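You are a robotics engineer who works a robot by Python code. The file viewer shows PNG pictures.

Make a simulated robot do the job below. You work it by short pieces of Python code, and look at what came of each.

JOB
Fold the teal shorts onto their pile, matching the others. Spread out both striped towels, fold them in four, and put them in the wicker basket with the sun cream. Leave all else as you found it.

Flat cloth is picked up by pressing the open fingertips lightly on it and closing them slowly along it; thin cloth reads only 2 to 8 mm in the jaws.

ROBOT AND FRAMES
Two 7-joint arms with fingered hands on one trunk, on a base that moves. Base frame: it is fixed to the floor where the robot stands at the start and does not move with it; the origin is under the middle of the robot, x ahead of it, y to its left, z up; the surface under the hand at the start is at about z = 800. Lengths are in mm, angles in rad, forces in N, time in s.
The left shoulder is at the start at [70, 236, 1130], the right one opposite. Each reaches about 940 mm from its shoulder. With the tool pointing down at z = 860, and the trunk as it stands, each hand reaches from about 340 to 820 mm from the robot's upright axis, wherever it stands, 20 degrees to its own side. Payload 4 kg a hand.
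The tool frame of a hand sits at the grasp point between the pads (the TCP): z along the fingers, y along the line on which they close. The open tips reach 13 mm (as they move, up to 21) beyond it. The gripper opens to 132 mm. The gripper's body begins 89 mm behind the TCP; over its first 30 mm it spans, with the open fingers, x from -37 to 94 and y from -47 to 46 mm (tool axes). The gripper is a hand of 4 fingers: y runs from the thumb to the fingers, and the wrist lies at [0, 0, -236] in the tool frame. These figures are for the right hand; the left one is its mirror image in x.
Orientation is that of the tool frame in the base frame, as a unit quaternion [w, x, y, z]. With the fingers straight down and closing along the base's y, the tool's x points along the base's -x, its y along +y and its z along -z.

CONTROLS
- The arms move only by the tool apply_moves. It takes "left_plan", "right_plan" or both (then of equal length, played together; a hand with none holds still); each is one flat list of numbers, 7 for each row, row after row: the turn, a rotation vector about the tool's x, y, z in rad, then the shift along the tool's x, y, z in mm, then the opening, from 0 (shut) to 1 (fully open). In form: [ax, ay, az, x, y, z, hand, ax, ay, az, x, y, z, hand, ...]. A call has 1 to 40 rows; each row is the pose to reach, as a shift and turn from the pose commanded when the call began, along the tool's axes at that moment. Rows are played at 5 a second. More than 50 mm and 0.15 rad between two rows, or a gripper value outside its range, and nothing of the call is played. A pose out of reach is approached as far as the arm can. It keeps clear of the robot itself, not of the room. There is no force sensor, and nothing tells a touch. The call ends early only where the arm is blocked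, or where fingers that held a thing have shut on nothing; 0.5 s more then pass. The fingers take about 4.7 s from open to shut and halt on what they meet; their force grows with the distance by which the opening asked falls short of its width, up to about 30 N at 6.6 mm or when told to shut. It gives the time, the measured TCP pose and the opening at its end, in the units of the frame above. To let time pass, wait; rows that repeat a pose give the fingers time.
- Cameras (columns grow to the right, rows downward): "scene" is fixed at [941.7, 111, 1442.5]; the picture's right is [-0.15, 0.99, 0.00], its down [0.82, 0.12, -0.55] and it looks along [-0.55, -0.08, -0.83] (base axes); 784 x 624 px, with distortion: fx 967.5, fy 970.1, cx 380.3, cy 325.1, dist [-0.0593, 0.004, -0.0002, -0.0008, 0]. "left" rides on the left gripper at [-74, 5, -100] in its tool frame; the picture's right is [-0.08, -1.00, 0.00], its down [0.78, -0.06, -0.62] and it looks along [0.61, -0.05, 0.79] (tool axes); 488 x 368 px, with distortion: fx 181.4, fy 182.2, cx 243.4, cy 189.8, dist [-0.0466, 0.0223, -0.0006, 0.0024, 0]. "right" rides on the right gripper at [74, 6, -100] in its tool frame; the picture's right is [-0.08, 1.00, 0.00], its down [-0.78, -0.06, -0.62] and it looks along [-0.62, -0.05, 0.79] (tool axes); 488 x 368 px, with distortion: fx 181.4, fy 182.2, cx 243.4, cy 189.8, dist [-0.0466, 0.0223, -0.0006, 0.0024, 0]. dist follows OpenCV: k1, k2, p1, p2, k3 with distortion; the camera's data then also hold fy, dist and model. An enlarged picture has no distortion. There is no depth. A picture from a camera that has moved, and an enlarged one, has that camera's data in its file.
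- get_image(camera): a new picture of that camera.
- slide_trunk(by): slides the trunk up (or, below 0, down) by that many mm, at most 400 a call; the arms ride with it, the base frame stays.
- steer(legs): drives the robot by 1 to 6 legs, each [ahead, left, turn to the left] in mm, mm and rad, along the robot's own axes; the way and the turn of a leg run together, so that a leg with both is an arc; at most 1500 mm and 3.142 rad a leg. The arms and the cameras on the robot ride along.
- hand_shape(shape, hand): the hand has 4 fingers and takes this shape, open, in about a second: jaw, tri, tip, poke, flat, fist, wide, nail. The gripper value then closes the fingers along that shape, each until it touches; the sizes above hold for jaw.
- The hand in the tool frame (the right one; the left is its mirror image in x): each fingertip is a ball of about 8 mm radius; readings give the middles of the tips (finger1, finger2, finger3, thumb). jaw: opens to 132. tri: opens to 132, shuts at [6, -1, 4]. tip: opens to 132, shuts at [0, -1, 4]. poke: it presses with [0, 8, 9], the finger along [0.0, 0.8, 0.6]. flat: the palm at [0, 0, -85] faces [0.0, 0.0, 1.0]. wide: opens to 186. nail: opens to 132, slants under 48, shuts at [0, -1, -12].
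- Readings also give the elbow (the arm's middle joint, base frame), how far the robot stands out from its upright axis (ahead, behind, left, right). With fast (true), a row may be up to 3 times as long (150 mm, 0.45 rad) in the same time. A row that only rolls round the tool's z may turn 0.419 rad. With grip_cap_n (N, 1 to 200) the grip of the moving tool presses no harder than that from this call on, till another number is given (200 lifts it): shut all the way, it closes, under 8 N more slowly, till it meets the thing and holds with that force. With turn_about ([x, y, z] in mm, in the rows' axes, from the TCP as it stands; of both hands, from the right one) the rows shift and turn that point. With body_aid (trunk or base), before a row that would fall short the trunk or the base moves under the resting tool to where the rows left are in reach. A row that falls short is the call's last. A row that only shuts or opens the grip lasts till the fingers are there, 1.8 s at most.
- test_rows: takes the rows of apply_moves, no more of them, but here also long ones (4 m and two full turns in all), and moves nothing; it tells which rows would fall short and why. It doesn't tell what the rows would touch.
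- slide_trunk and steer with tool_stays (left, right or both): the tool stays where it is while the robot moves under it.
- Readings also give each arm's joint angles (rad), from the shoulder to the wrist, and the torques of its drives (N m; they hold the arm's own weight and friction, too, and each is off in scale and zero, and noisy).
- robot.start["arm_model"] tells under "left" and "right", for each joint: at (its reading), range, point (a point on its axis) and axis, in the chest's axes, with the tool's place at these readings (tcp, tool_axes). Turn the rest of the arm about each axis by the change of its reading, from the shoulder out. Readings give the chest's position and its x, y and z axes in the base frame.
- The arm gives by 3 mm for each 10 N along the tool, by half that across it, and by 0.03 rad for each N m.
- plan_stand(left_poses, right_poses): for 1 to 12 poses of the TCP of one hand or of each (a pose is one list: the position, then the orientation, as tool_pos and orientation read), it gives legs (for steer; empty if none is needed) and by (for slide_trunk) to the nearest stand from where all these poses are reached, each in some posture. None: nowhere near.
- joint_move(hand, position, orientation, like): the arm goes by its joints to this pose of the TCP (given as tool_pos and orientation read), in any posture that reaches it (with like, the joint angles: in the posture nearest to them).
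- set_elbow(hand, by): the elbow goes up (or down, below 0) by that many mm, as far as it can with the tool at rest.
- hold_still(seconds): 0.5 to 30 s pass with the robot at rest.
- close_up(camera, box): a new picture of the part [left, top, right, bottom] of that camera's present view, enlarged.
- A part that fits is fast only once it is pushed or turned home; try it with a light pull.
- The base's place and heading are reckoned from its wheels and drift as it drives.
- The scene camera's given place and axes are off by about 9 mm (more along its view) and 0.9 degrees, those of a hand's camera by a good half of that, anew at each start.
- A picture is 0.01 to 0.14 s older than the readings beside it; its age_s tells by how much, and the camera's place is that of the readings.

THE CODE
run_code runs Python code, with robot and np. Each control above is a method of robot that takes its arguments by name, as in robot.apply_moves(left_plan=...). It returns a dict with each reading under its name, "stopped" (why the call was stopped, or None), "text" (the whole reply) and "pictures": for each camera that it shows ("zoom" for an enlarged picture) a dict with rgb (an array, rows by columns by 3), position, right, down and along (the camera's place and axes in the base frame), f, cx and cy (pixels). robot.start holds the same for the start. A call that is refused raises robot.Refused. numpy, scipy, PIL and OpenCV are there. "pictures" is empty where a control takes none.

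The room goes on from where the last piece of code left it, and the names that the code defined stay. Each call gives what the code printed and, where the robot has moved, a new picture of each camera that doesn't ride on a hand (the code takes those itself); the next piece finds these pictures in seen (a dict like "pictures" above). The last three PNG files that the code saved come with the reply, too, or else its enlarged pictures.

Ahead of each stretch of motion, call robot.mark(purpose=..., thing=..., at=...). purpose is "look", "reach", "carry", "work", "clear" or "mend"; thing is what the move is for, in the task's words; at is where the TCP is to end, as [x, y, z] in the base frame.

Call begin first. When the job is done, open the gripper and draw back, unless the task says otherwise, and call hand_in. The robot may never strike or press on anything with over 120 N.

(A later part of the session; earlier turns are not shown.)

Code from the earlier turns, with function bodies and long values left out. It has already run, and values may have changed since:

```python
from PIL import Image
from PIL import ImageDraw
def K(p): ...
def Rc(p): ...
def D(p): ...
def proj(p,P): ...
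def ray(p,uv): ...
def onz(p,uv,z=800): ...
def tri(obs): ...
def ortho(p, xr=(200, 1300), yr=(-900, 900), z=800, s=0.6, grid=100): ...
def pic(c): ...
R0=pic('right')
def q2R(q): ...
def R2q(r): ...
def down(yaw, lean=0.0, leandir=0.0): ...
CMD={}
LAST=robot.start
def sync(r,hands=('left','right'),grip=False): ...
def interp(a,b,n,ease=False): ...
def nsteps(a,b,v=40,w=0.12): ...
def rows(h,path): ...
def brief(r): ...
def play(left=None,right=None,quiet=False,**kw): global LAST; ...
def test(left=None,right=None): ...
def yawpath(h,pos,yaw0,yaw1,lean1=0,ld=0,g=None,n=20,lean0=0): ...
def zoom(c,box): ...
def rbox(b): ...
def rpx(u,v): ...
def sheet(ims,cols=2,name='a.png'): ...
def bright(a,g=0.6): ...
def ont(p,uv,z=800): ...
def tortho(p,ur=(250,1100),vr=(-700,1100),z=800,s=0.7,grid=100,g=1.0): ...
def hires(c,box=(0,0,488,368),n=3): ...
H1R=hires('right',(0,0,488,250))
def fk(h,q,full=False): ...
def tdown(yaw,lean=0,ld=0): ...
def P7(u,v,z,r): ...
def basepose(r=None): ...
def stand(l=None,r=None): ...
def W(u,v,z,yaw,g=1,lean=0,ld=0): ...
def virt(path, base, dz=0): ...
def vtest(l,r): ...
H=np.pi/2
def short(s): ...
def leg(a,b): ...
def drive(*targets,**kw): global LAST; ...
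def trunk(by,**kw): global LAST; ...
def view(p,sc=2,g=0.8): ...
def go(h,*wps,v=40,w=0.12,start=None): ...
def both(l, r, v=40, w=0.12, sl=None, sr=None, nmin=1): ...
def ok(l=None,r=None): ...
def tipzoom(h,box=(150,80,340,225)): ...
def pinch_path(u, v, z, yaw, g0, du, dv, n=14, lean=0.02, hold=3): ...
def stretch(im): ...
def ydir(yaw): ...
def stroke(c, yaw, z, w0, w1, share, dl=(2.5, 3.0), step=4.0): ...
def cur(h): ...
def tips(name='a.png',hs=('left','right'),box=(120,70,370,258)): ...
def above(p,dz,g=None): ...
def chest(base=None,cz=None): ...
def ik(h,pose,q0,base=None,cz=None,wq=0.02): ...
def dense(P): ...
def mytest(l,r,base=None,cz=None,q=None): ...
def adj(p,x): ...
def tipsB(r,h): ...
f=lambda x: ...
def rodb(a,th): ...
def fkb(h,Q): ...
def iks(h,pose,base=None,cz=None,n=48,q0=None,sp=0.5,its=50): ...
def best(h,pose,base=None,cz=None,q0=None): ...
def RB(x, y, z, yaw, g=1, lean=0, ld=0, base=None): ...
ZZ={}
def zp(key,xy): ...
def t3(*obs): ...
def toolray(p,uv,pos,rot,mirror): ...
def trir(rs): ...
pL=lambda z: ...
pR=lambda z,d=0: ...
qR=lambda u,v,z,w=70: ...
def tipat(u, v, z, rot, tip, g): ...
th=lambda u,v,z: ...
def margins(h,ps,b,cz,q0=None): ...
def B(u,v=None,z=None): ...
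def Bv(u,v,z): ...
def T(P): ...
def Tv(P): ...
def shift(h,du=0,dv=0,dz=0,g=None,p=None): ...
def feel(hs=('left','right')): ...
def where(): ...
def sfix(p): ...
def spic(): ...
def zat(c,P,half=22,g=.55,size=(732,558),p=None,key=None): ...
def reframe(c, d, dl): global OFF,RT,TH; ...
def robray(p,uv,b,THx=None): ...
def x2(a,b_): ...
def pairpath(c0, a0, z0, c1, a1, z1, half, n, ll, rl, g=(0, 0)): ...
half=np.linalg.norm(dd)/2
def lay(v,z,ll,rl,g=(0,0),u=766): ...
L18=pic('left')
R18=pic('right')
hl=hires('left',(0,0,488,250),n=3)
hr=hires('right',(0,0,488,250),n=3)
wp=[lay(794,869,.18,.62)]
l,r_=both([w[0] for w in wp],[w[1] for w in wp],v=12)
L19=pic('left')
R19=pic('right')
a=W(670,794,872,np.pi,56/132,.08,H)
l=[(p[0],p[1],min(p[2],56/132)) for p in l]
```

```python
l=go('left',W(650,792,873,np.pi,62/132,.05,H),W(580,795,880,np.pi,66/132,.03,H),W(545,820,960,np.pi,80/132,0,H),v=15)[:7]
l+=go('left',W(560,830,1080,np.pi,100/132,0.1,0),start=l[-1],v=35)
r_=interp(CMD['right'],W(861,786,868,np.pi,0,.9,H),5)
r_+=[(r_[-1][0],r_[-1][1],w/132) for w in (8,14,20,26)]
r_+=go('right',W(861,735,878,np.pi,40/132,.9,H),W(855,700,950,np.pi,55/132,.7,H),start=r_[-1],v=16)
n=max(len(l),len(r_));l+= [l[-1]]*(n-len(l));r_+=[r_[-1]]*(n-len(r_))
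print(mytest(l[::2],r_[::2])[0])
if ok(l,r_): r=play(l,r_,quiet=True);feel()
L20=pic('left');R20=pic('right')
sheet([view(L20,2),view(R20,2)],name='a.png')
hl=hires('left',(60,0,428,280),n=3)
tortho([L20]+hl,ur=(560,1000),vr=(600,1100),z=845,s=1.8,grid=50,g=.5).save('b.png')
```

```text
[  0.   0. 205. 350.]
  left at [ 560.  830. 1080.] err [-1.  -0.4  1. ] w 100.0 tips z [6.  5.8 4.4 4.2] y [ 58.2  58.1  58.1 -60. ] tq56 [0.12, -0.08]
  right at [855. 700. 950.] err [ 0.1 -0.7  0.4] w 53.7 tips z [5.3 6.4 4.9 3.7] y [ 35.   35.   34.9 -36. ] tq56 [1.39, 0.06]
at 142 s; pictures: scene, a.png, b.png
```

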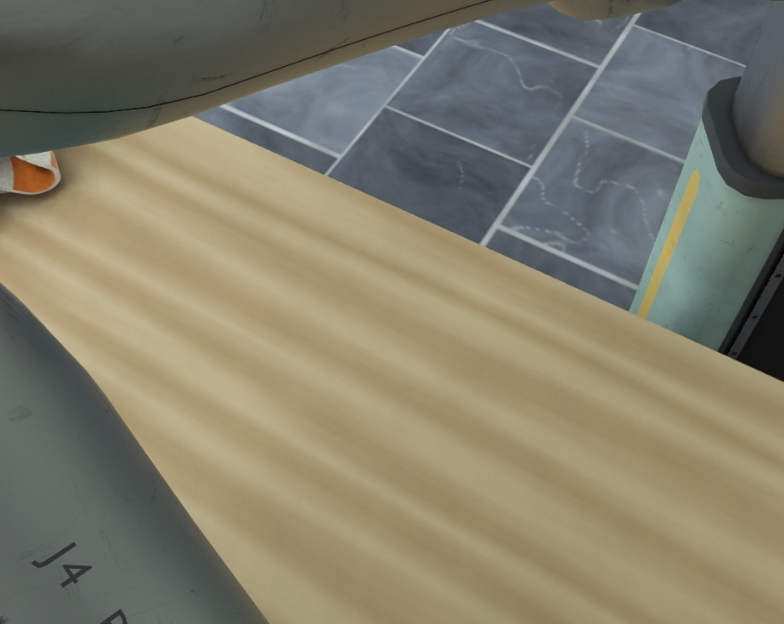

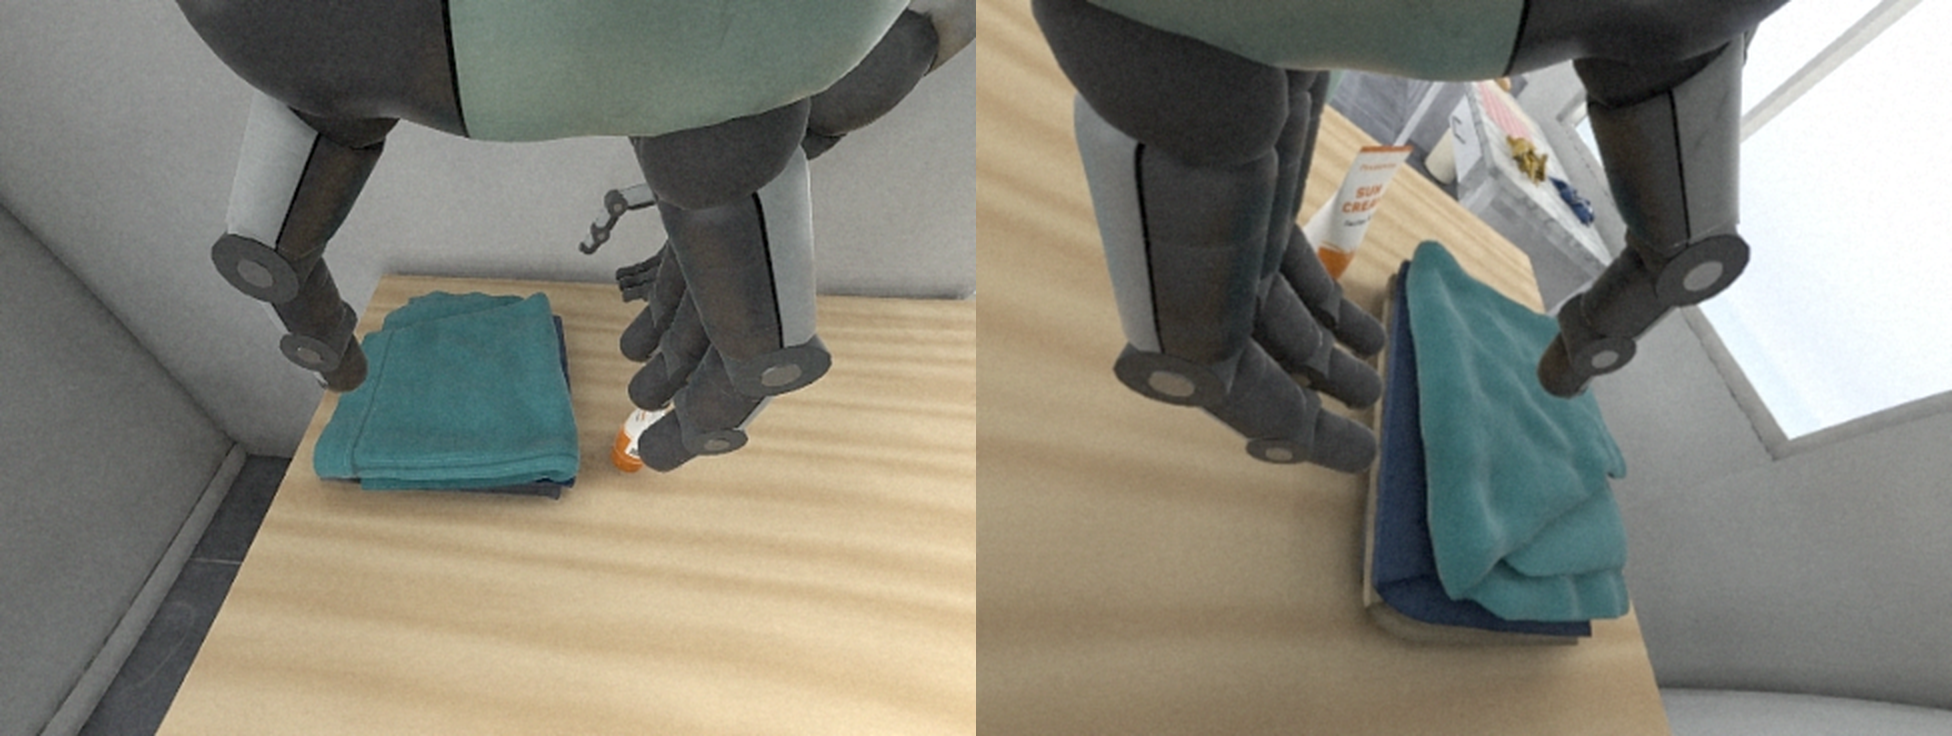

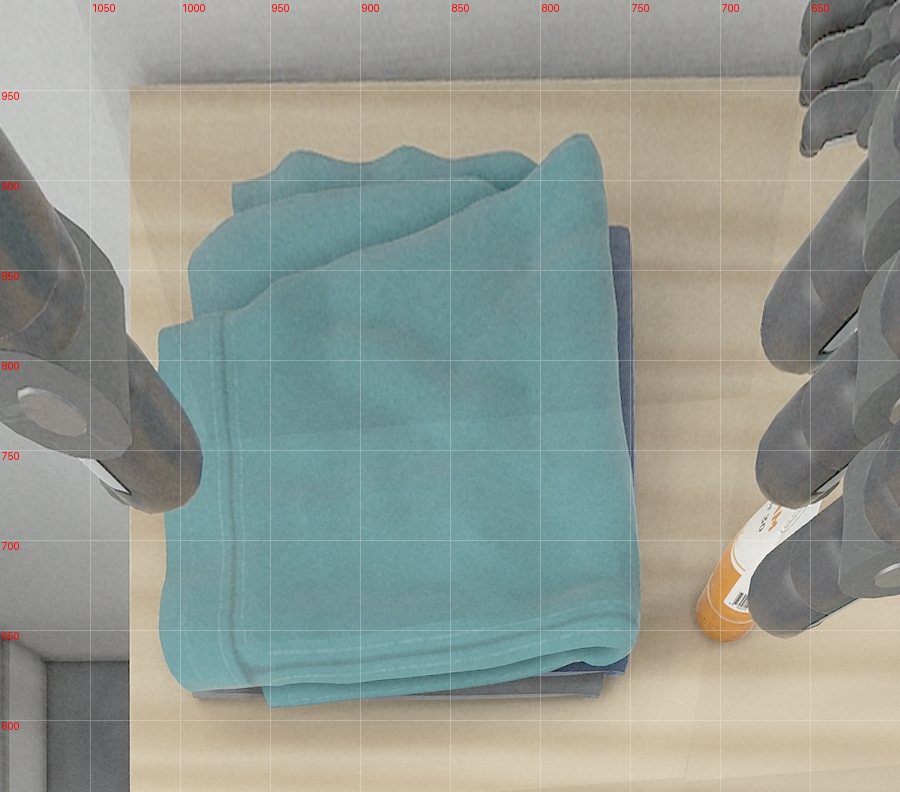

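```python
wt=Image.fromarray(bright(zoom('right',rbox([450,50,650,230]))['rgb'],.8)).rotate(180)
robot.mark(purpose='reach',thing='orange striped towel',at=list(B(480,-200,880)))
l,r_=both([RB(470,170,1130,np.pi-0.15,0.7)],[RB(470,-170,1130,0.15,0.7)],nmin=14)
l=[l[i] for i in range(len(l))]
print(mytest(l[::2],r_[::2])[0])
if ok(l,r_):
    play(l,r_,quiet=True)
    drive((-30,-230,0.0)); where()
L21=pic('left');R21=pic('right');S21=spic()
sheet([view(L21,2),view(R21,2),wt],name='a.png')
HL=hires('left',(0,0,300,230),n=3);HR=hires('right',(60,0,428,230),n=3)
sheet([tortho(x,ur=(310,760),vr=(-680,0),z=825,s=1.4,grid=50,g=.8) for x in ([L21]+HL,[R21]+HR)],cols=1,name='b.png')
```

```text
[  0.   0. 320. 356.]
base [-2.77830e+01 -2.14389e+02  1.10000e-02] stopped None
left [ 435.8  -39.2 1130.1] w 93.3 z axis [-0.  0. -1.] y axis [-0.14 -0.99 -0.  ]
right [ 439.5 -380.2 1129.2] w 91.6 z axis [ 0. -0. -1.] y axis [-0.16  0.99 -0.  ]
at 152 s; pictures: scene, a.png, b.png
```

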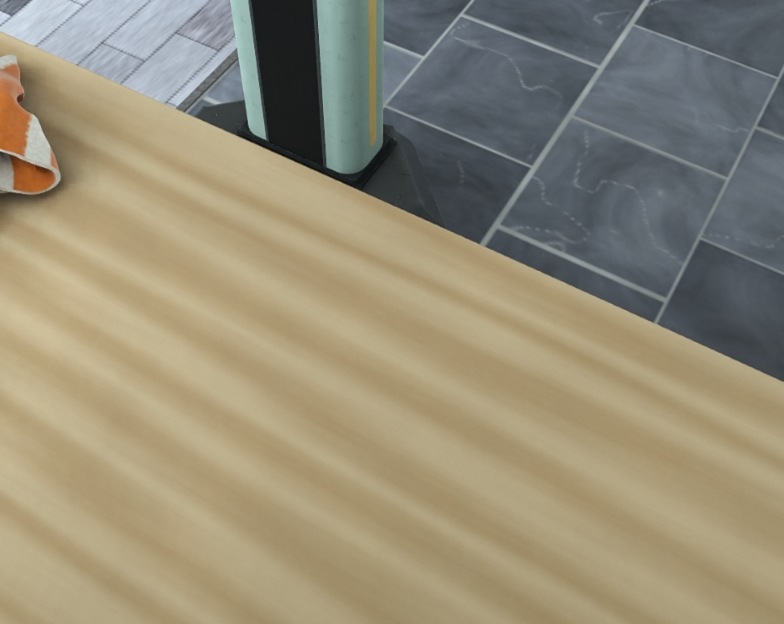

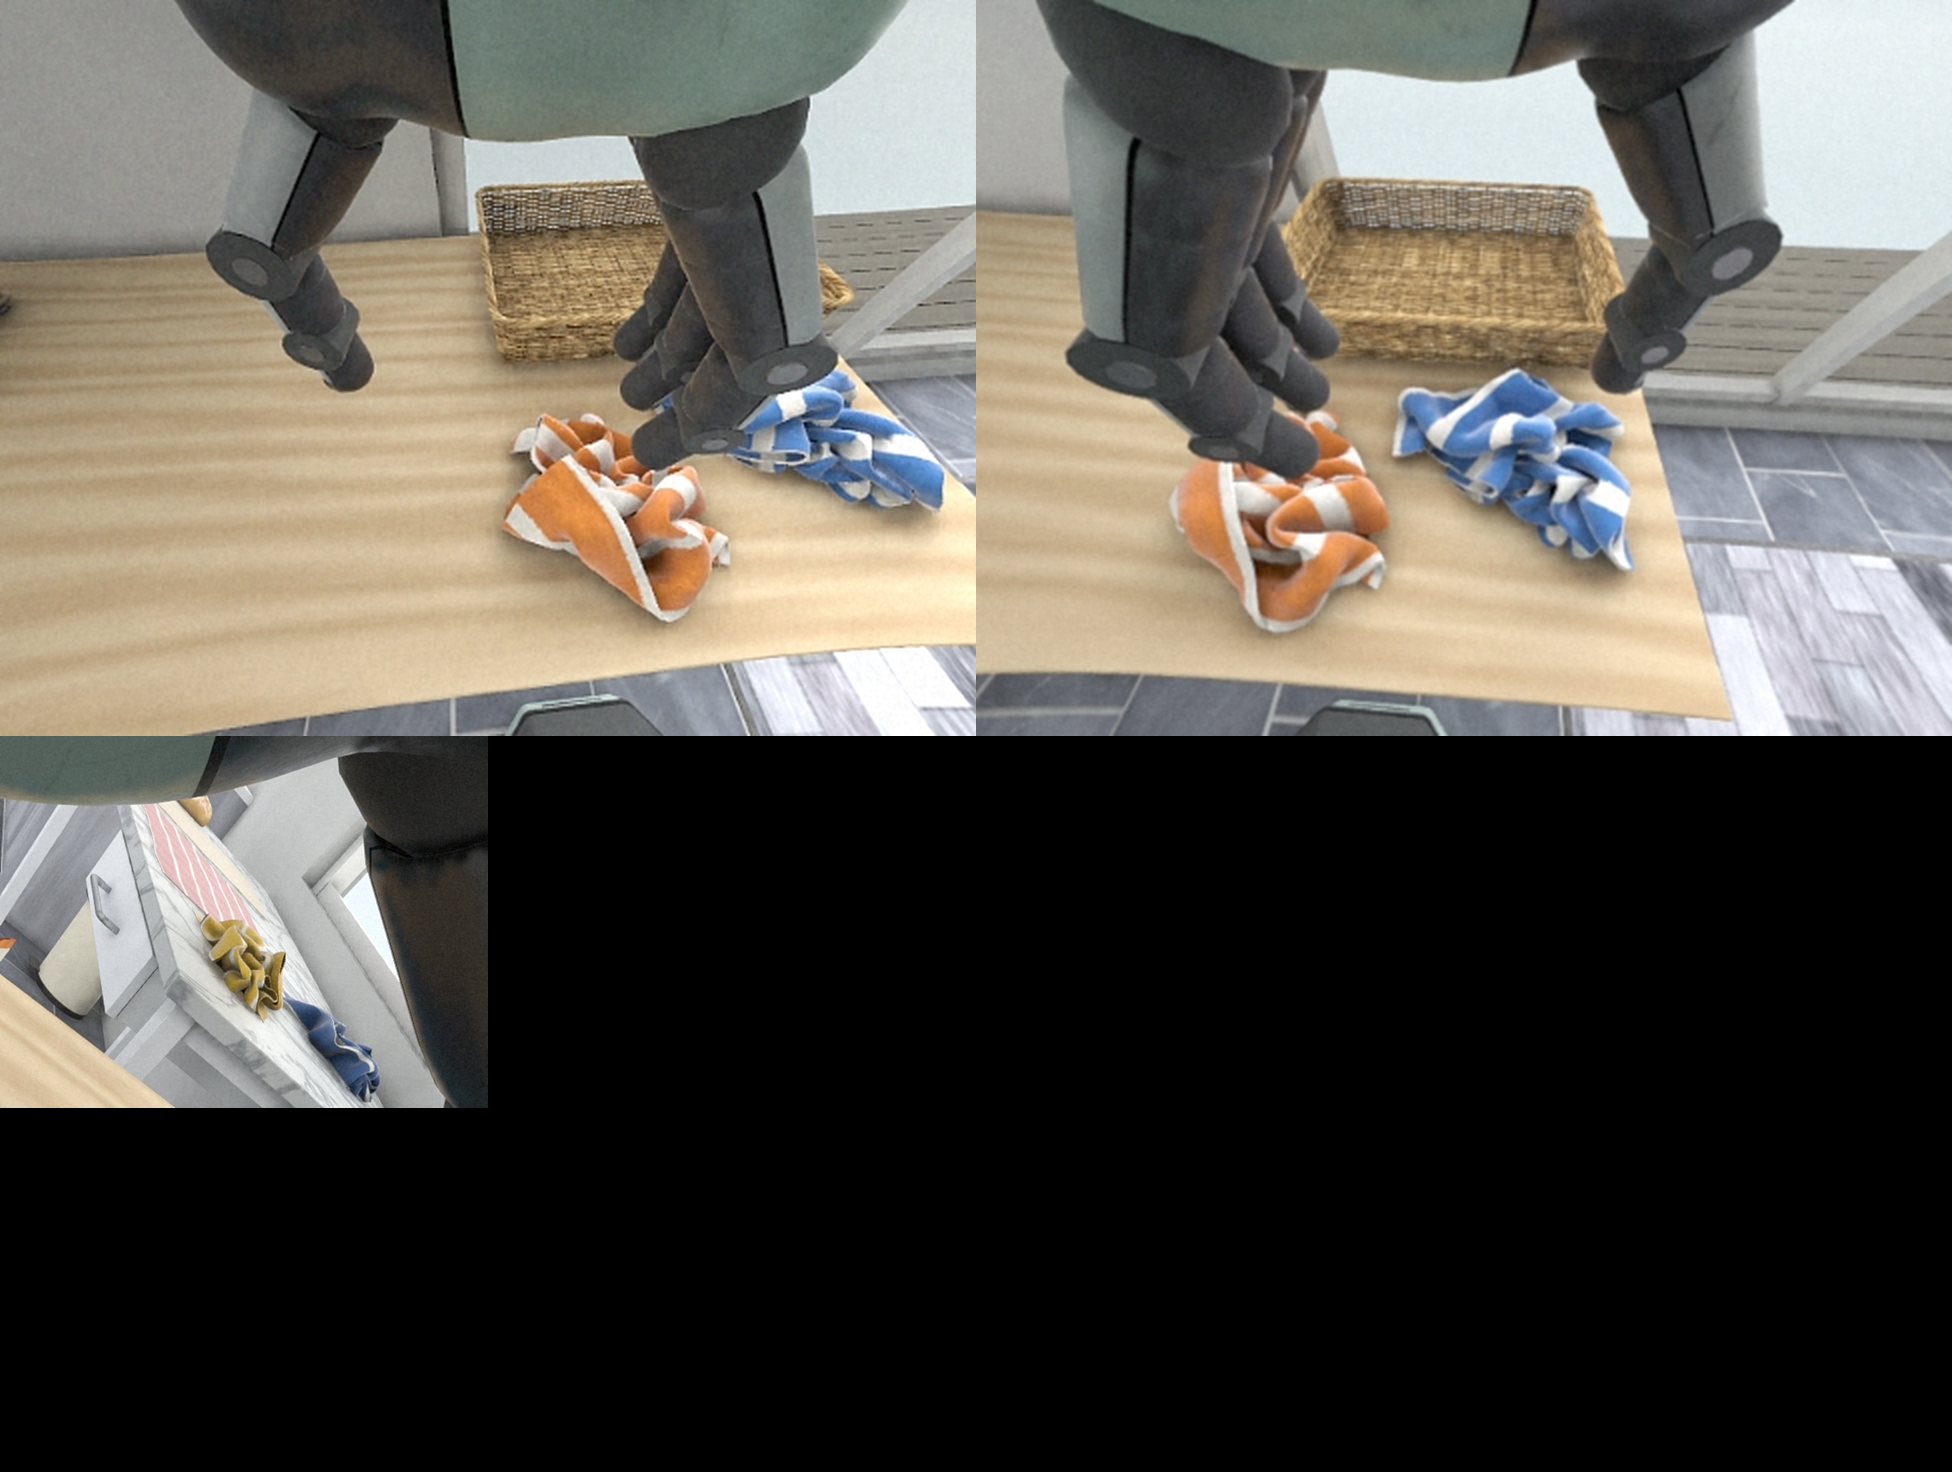

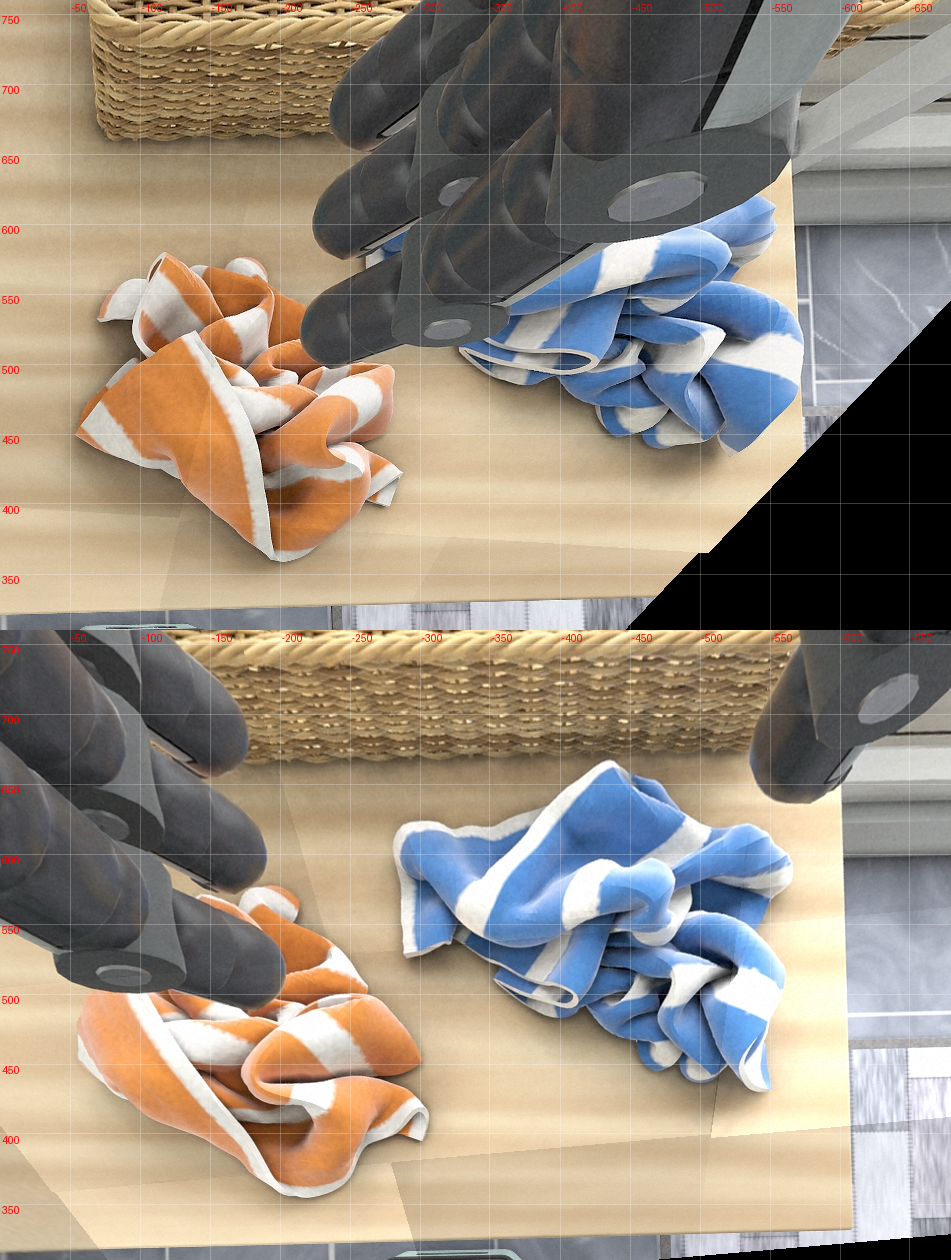

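```python
print(LAST['time'])
ims=[zat('left',(520,-120,830),31,g=.9,key=0),zat('left',(440,-215,830),31,g=.9,key=1),zat('right',(440,-250,830),31,g=.9,key=2),zat('right',(470,-130,830),31,g=.9,key=3)]
sheet(ims,name='a.png')
Image.fromarray(zoom('scene',[0,40,200,200])['rgb']).save('b.png')
sheet([Image.fromarray(bright(R0['rgb'],.8)[0:190,0:150]).resize((600,760),Image.LANCZOS),tortho(H1R,ur=(470,620),vr=(-330,-70),z=820,s=4,grid=0)],name='c.png')
```

```text
152.5
at 152 s; pictures: a.png, b.png
```

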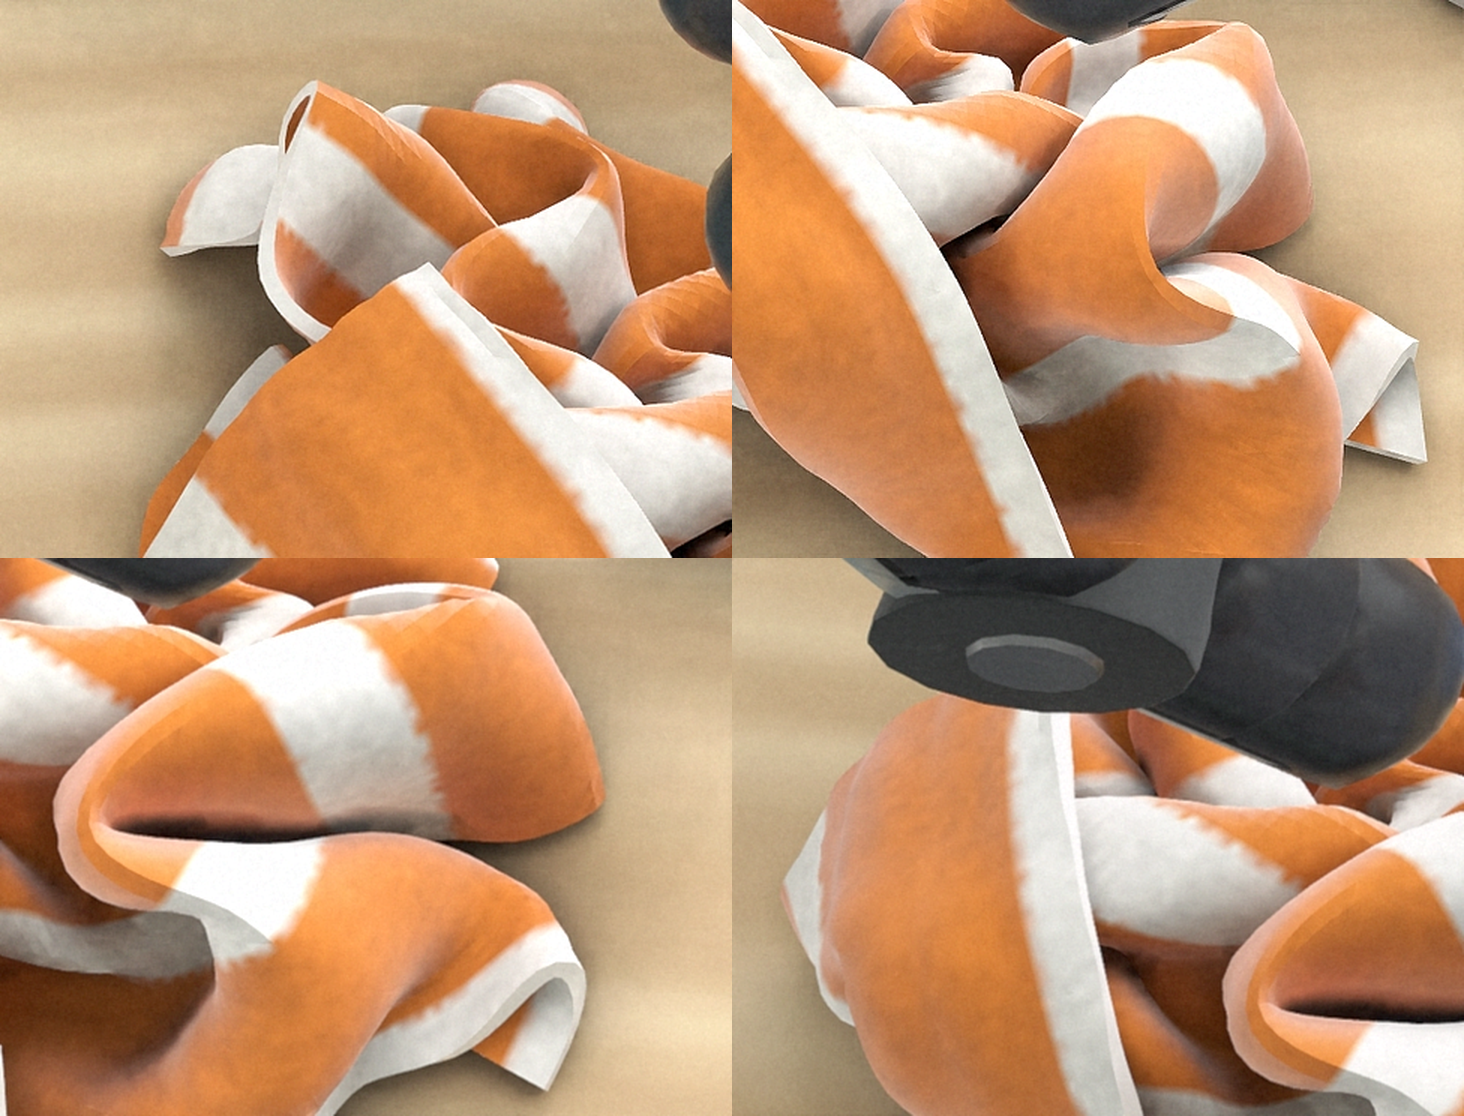

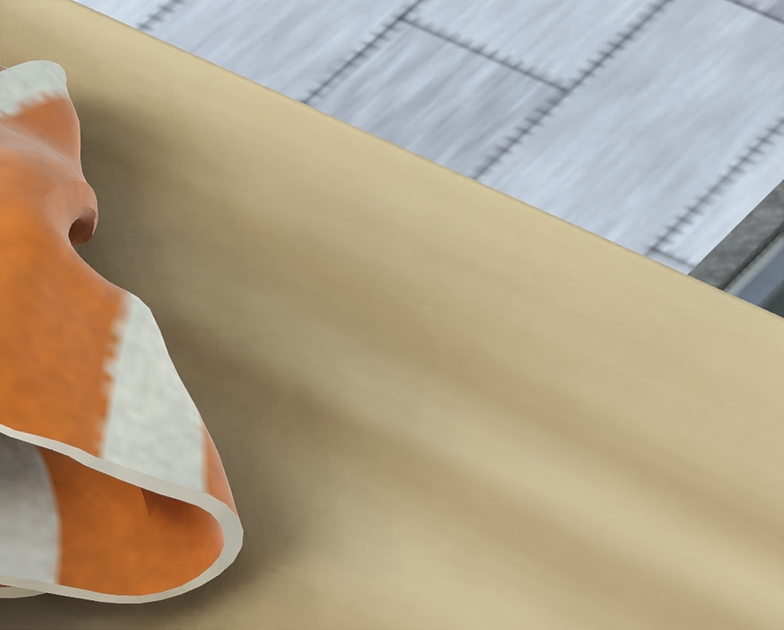

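```python
print('C2',t3((1,(1426,463)),(2,(545,1090))))
print('arch crest',t3((1,(1417,341)),(2,(580,965))))
print('long edge under arch',t3((1,(1347,441)),(2,(472,1053))))
print('stripe pt',t3((1,(1228,316)),(2,(200,845))),t3((1,(1080,122)),(2,(215,665))))
z,uv=zp(0,(430,264))
for zz in (850,870,890,910): print('C1',ont(z,uv,zz))
Z0=zp(0,(430,264)); Zl=zp(0,(300,368)); Zs=zp(0,(560,400))
print('table corner R',ont(R21,rpx(1732-976,720)),'front',ont(R21,rpx(10,672)),ont(L21,[rpx(180,733),rpx(970,645)]))
print('basket near-left foot',ont(L21,rpx(503,358)))
```

```text
C2 (array([ 398.9, -295.5,  795.8]), array([1.9, 1.9]))
arch crest (array([ 423.2, -299.8,  805.6]), array([2., 2.]))
long edge under arch (array([ 404.3, -277.4,  797.9]), array([1.9, 1.9]))
stripe pt (array([ 426.3, -226.7,  862.3]), array([2.3, 2.3])) (array([ 467.7, -212.5,  854.6]), array([0.5, 0.5]))
Traceback (most recent call last):
  File "code68", line 6, in <module>
    z,uv=zp(0,(430,264))
         ~~^^^^^^^^^^^^^
  File "code44", line 12, in zp
    z,rot,size=ZZ[key];h,w=z['rgb'].shape[:2];x=(xy[0]%size[0]+.5)*w/size[0]-.5;y=(xy[1]%size[1]+.5)*h/size[1]-.5
               ~~^^^^^
KeyError: 0
at 152 s; pictures: none, as the robot has not moved
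```

```python
Z0=zp('left',(430,264)); Zl=zp('left',(300,368)); Zs=zp('left',(560,400))
for zz in (850,870,890,910): print('C1',ont(*Z0,zz))
print('table corner R',ont(R21,rpx(1732-976,720)),'front',ont(R21,rpx(10,672)),ont(L21,[rpx(180,733),rpx(970,645)]))
print('basket near-left foot',ont(L21,rpx(503,358)))
hL=W(520,-95,985,1.85,75/132); hR=W(415,-300,915,1.0,65/132,.3,1.0)
l,r_=both([hL],[hR],nmin=11)
print(mytest(l[::2],r_[::2])[0])
robot.mark(purpose='reach',thing='orange striped towel',at=list(B(415,-290,822)))
if ok(l,r_): play(l,r_,quiet=True);feel()
L22=pic('left');R22=pic('right')
sheet([view(L22,2),view(R22,2)],name='a.png')
sheet([zat('left',(505,-130,870),45,g=.9,key='a'),zat('right',(412,-285,812),40,g=.9,key='b')],name='b.png')
```

```text
C1 [[ 513.6 -133.3  850. ]]
C1 [[ 505.6 -128.1  870. ]]
C1 [[ 497.5 -123.   890. ]]
C1 [[ 489.5 -117.9  910. ]]
table corner R [[ 329.9 -622.5  800. ]] front [[313.1  27.7 800. ]] [[ 314.   225.3  800. ]
 [ 330.9 -479.9  800. ]]
basket near-left foot [[688.4 -77.6 800. ]]
[  0.   0. 258. 422.]
  left at [520. -95. 985.] err [-0.  -0.9  0.6] w 74.5 tips z [5.6 5.5 4.2 4.1] y [ 45.4  46.6  45.  -46.3] tq56 [-0.01, 0.05]
  right at [ 415. -300.  915.] err [ 0.4 -1.1  0.5] w 64.9 tips z [4.7 4.9 5.  3.7] y [ 40.3  40.4  39.5 -41.1] tq56 [0.48, -0.05]
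at 156 s; pictures: scene, a.png, b.png
```

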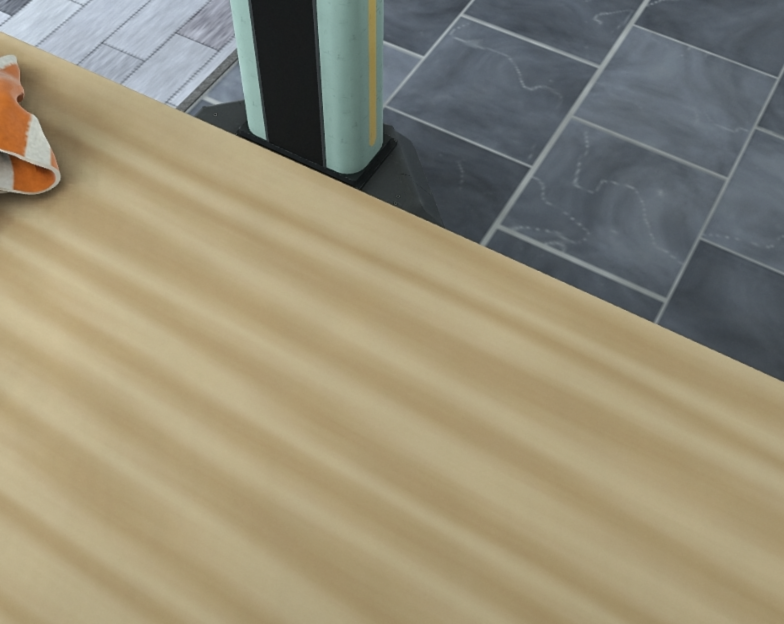

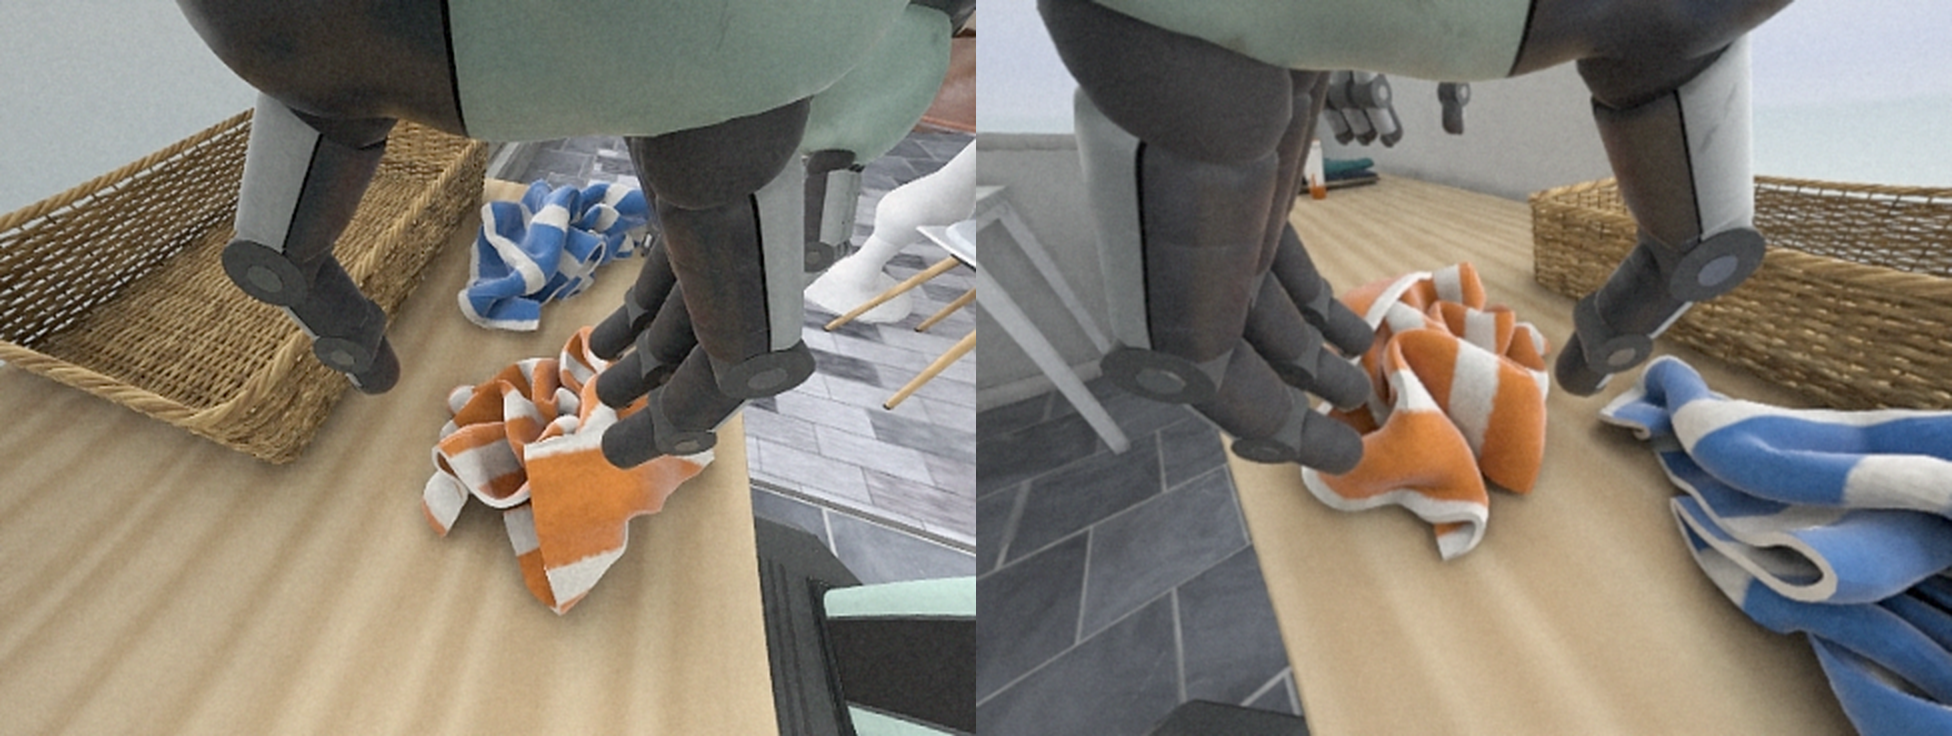

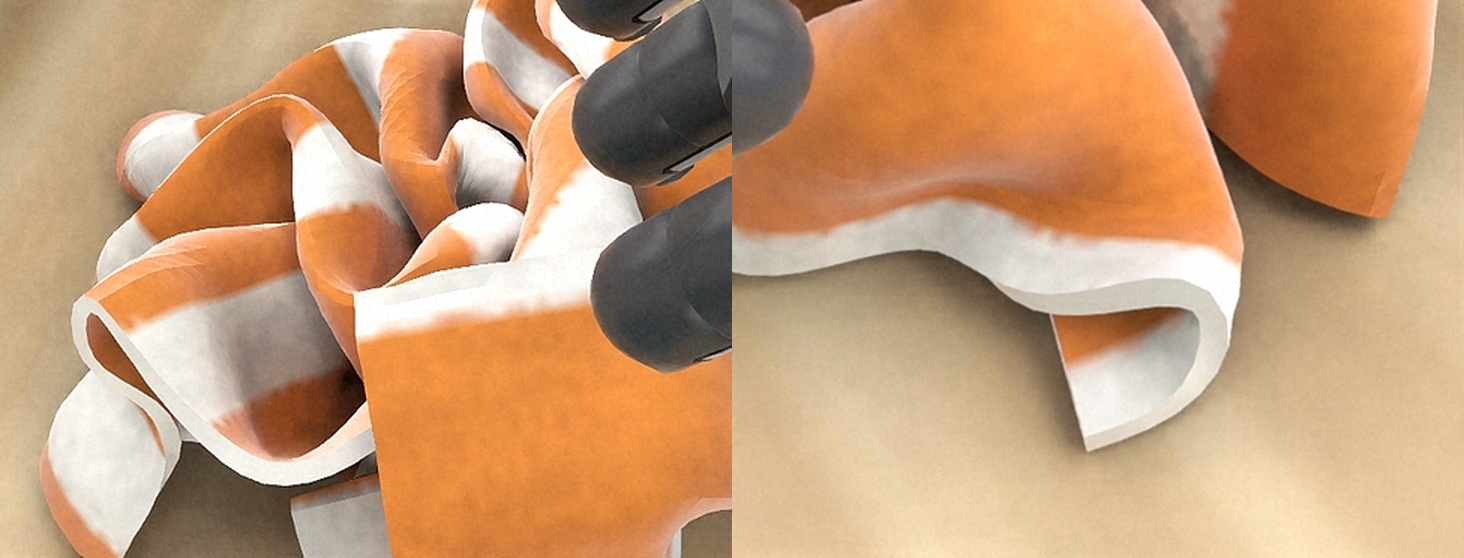

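```python
print('C1',t3(Z0,('a',(356,292))),t3(Z0,('a',(356,292)),(R22,rpx(1434-976,272))))
print('C1 stripe',t3(zp('left',(400,280)),('a',(359,336))))
print('long edge at next stripe',t3(zp('left',(193,475)),(L22,rpx(548,572))))
print('loop tip',t3((L21,rpx(503,524)),(L22,rpx(558,613))))
print('short edge mid',t3((L21,rpx(667,620)),(R22,rpx(1312-976,495))),ont(L22,rpx(712,455),830))
for zz in (840,855,870): print('short edge 55 mm on',ont(*zp('a',(590,250)),zz),ont(*Zs,zz))
print('C2',t3((2,(545,1090)),('b',(1088,450))),ont(*zp('b',(1088,450)),802))
print('crest',t3((2,(577,968)),('b',(1215,300))))
print('edge a',t3((2,(492,1030)),('b',(1055,308))),'edge b',t3((2,(385,1078)),('b',(930,250))))
print('ridge',t3((2,(515,885)),('b',(1215,150))))
```

```text
C1 (array([ 505.5, -127.5,  868.3]), array([1.2, 1.2])) (array([ 507.3, -128.1,  869.8]), array([1.5, 3.1, 4.3]))
C1 stripe (array([ 502.3, -119.6,  867.2]), array([1.6, 1.6]))
long edge at next stripe (array([469.1, -68.3, 841.5]), array([1.7, 1.7]))
loop tip (array([454.5, -54.4, 812.8]), array([2.6, 2.6]))
short edge mid (array([ 358.4, -214. ,  790.5]), array([0.6, 0.6])) [[ 371.7 -184.4  830. ]]
short edge 55 mm on [[ 456.7 -169.7  840. ]] [[ 481.7 -160.3  840. ]]
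short edge 55 mm on [[ 458.9 -161.   855. ]] [[ 477.1 -155.5  855. ]]
short edge 55 mm on [[ 461.1 -152.4  870. ]] [[ 472.4 -150.7  870. ]]
C2 (array([ 399.1, -295.9,  791.4]), array([2.2, 2.2])) [[ 398.4 -301.8  802. ]]
crest (array([ 419.2, -303.6,  822.4]), array([1.2, 1.2]))
edge a (array([ 406.2, -282.4,  805.3]), array([0.5, 0.5])) edge b (array([ 395.2, -260.9,  804.9]), array([0.2, 0.2]))
ridge (array([ 433.6, -286.3,  826.5]), array([0.8, 0.8]))
at 156 s; pictures: none, as the robot has not moved
```

```python
def overlay(h,box=(140,100,345,215),sc=2):
    z=zoom(h,box);im=Image.fromarray(bright(z['rgb'],.5));im=im.resize((im.width*sc,im.height*sc),Image.LANCZOS);d=ImageDraw.Draw(im)
    for P,rad in zip(tipsB(LAST,h),(8,8,8,9)):
        v=P-z['position'];v/=np.linalg.norm(v);a=np.cross(v,[0,0,1.]);a/=np.linalg.norm(a);b=np.cross(v,a)
        t=np.linspace(0,2*np.pi,40);uv=(proj(z,P+rad*(np.cos(t)[:,None]*a+np.sin(t)[:,None]*b))+.5)*sc-.5
        d.line([tuple(x) for x in uv],fill=(255,0,0))
    ZZ['o'+h]=(z,True,im.size);return im.rotate(180)
sheet([overlay('left'),overlay('right')],cols=1,name='a.png');print(ZZ['oleft'][2])
```

```text
(976, 744)
at 156 s; pictures: a.png
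```

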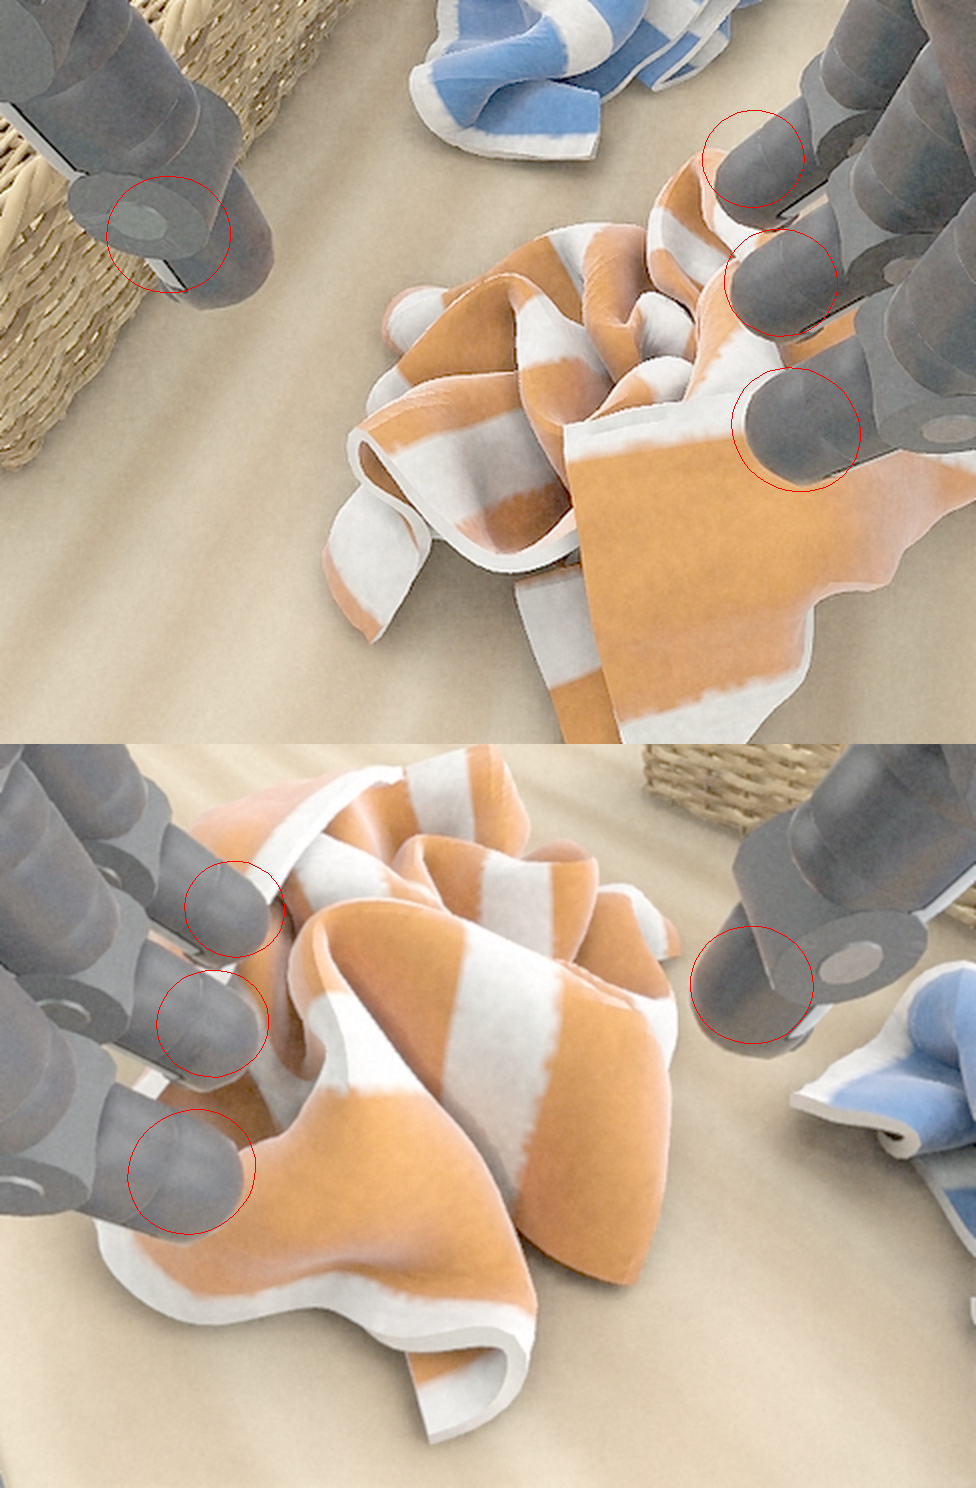

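```python
for nm,a,b in [('crest of other loop',(312,88),(85,298)),('its stripe',(310,125),(130,332)),('its low edge',(300,325),(290,478)),('fold stripe 1',(500,225),(300,215)),('fold top',(600,150),(285,100)),('white fold',(560,380),(452,222)),('fold2',(690,365),(455,160)),('basin stripe',(283,220),(215,425))]:
    print(nm,t3(zp('left',a),('a',b)))
for az in (-120,-90,-60,-30,0,30):
    a=np.radians(az)
    print(az,[(ln,(best('left',W(490,-125,862,a+H,.4,ln,a+np.pi),None,None,np.array(LAST['left_joint angles'])+[0,0,0,0,0,0,a+H-1.85]) or [-1])[0]) for ln in (.3,.5,.7)])
sheet([zat('right',(490,-135,860),25,g=.9,key='c'),zat('left',(490,-135,860),25,g=.9,key='d')],name='a.png')
```

```text
crest of other loop (array([ 562.1, -110.8,  853.2]), array([0.3, 0.3]))
its stripe (array([ 549.3, -107.1,  856.1]), array([1.3, 1.3]))
its low edge (array([ 509.1, -100.9,  823.2]), array([2.5, 2.5]))
fold stripe 1 (array([ 526.3, -155.2,  839.3]), array([1.1, 1.1]))
fold top (array([ 540.7, -182.5,  847.2]), array([2.5, 2.5]))
white fold (array([ 488.7, -164.2,  837.9]), array([2.3, 2.3]))
fold2 (array([ 495.1, -202.6,  812.9]), array([2.7, 2.7]))
basin stripe (array([525.2, -96.5, 853. ]), array([1.7, 1.7]))
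-120 [(0.3, 0.31), (0.5, 0.22), (0.7, 0.08)]
-90 [(0.3, 0.27), (0.5, 0.16), (0.7, -1)]
-60 [(0.3, 0.26), (0.5, 0.1), (0.7, -1)]
-30 [(0.3, 0.27), (0.5, 0.07), (0.7, -1)]
0 [(0.3, 0.35), (0.5, 0.2), (0.7, -1)]
30 [(0.3, 0.43), (0.5, 0.38), (0.7, 0.26)]
at 156 s; pictures: a.png
```

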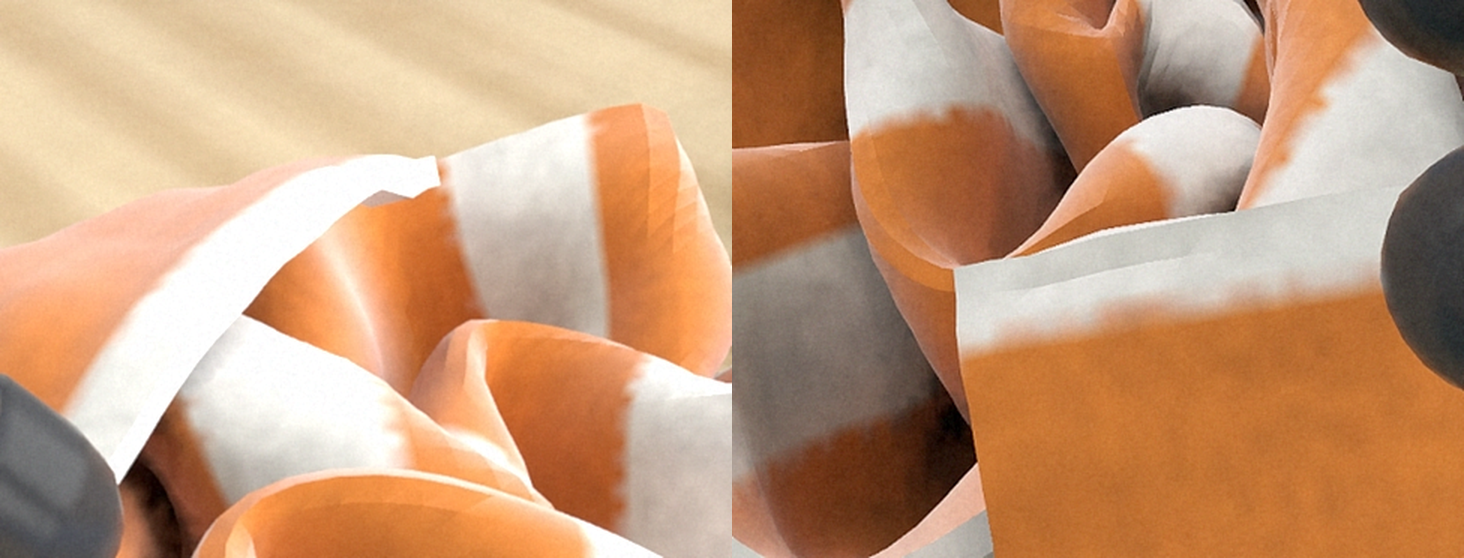

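```python
def back(p,d,g=None): return (p[0]-p[1].apply([0,0,d]),p[1],p[2] if g is None else g)
def atpinch(P,rot,g): return (B(*P)-rot.apply([0,-1,4.5]),rot,g)
gL=atpinch((481,-122,861),tdown(0.87,.45,np.radians(140)),58/132)
gR=W(423,-281,820.5,0.56,60/132,.3,0.56)
preL=(gL[0]+[0,0,75],gL[1],gL[2])
r_=go('right',above(gR,45),v=25);r_+=interp(r_[-1],above(gR,8),3)+[above(gR,3),gR]
l=interp(CMD['left'],preL,9)
print(mytest((l+[l[-1]]*9)[:len(r_)],r_)[0])
if ok(l,r_):
    play(l,r_,quiet=True,grip_cap_n=14);feel()
sheet([view(pic('left'),2),view(pic('right'),2)],name='a.png')
```

```text
[  0.   0. 202. 397.]
  left at [ 481.8 -122.7  940.5] err [ 0.5 -0.8  1.3] w 58.0 tips z [4.3 4.8 4.6 2.8] y [ 37.1  37.2  37.  -38.2] tq56 [-0.68, 0.18]
  right at [ 423.  -281.   820.5] err [-0.2 -1.3  1. ] w 59.7 tips z [5.3 4.6 5.3 2.8] y [ 38.1  36.8  38.6 -38.2] tq56 [0.41, -0.18]
at 158 s; pictures: scene, a.png
```

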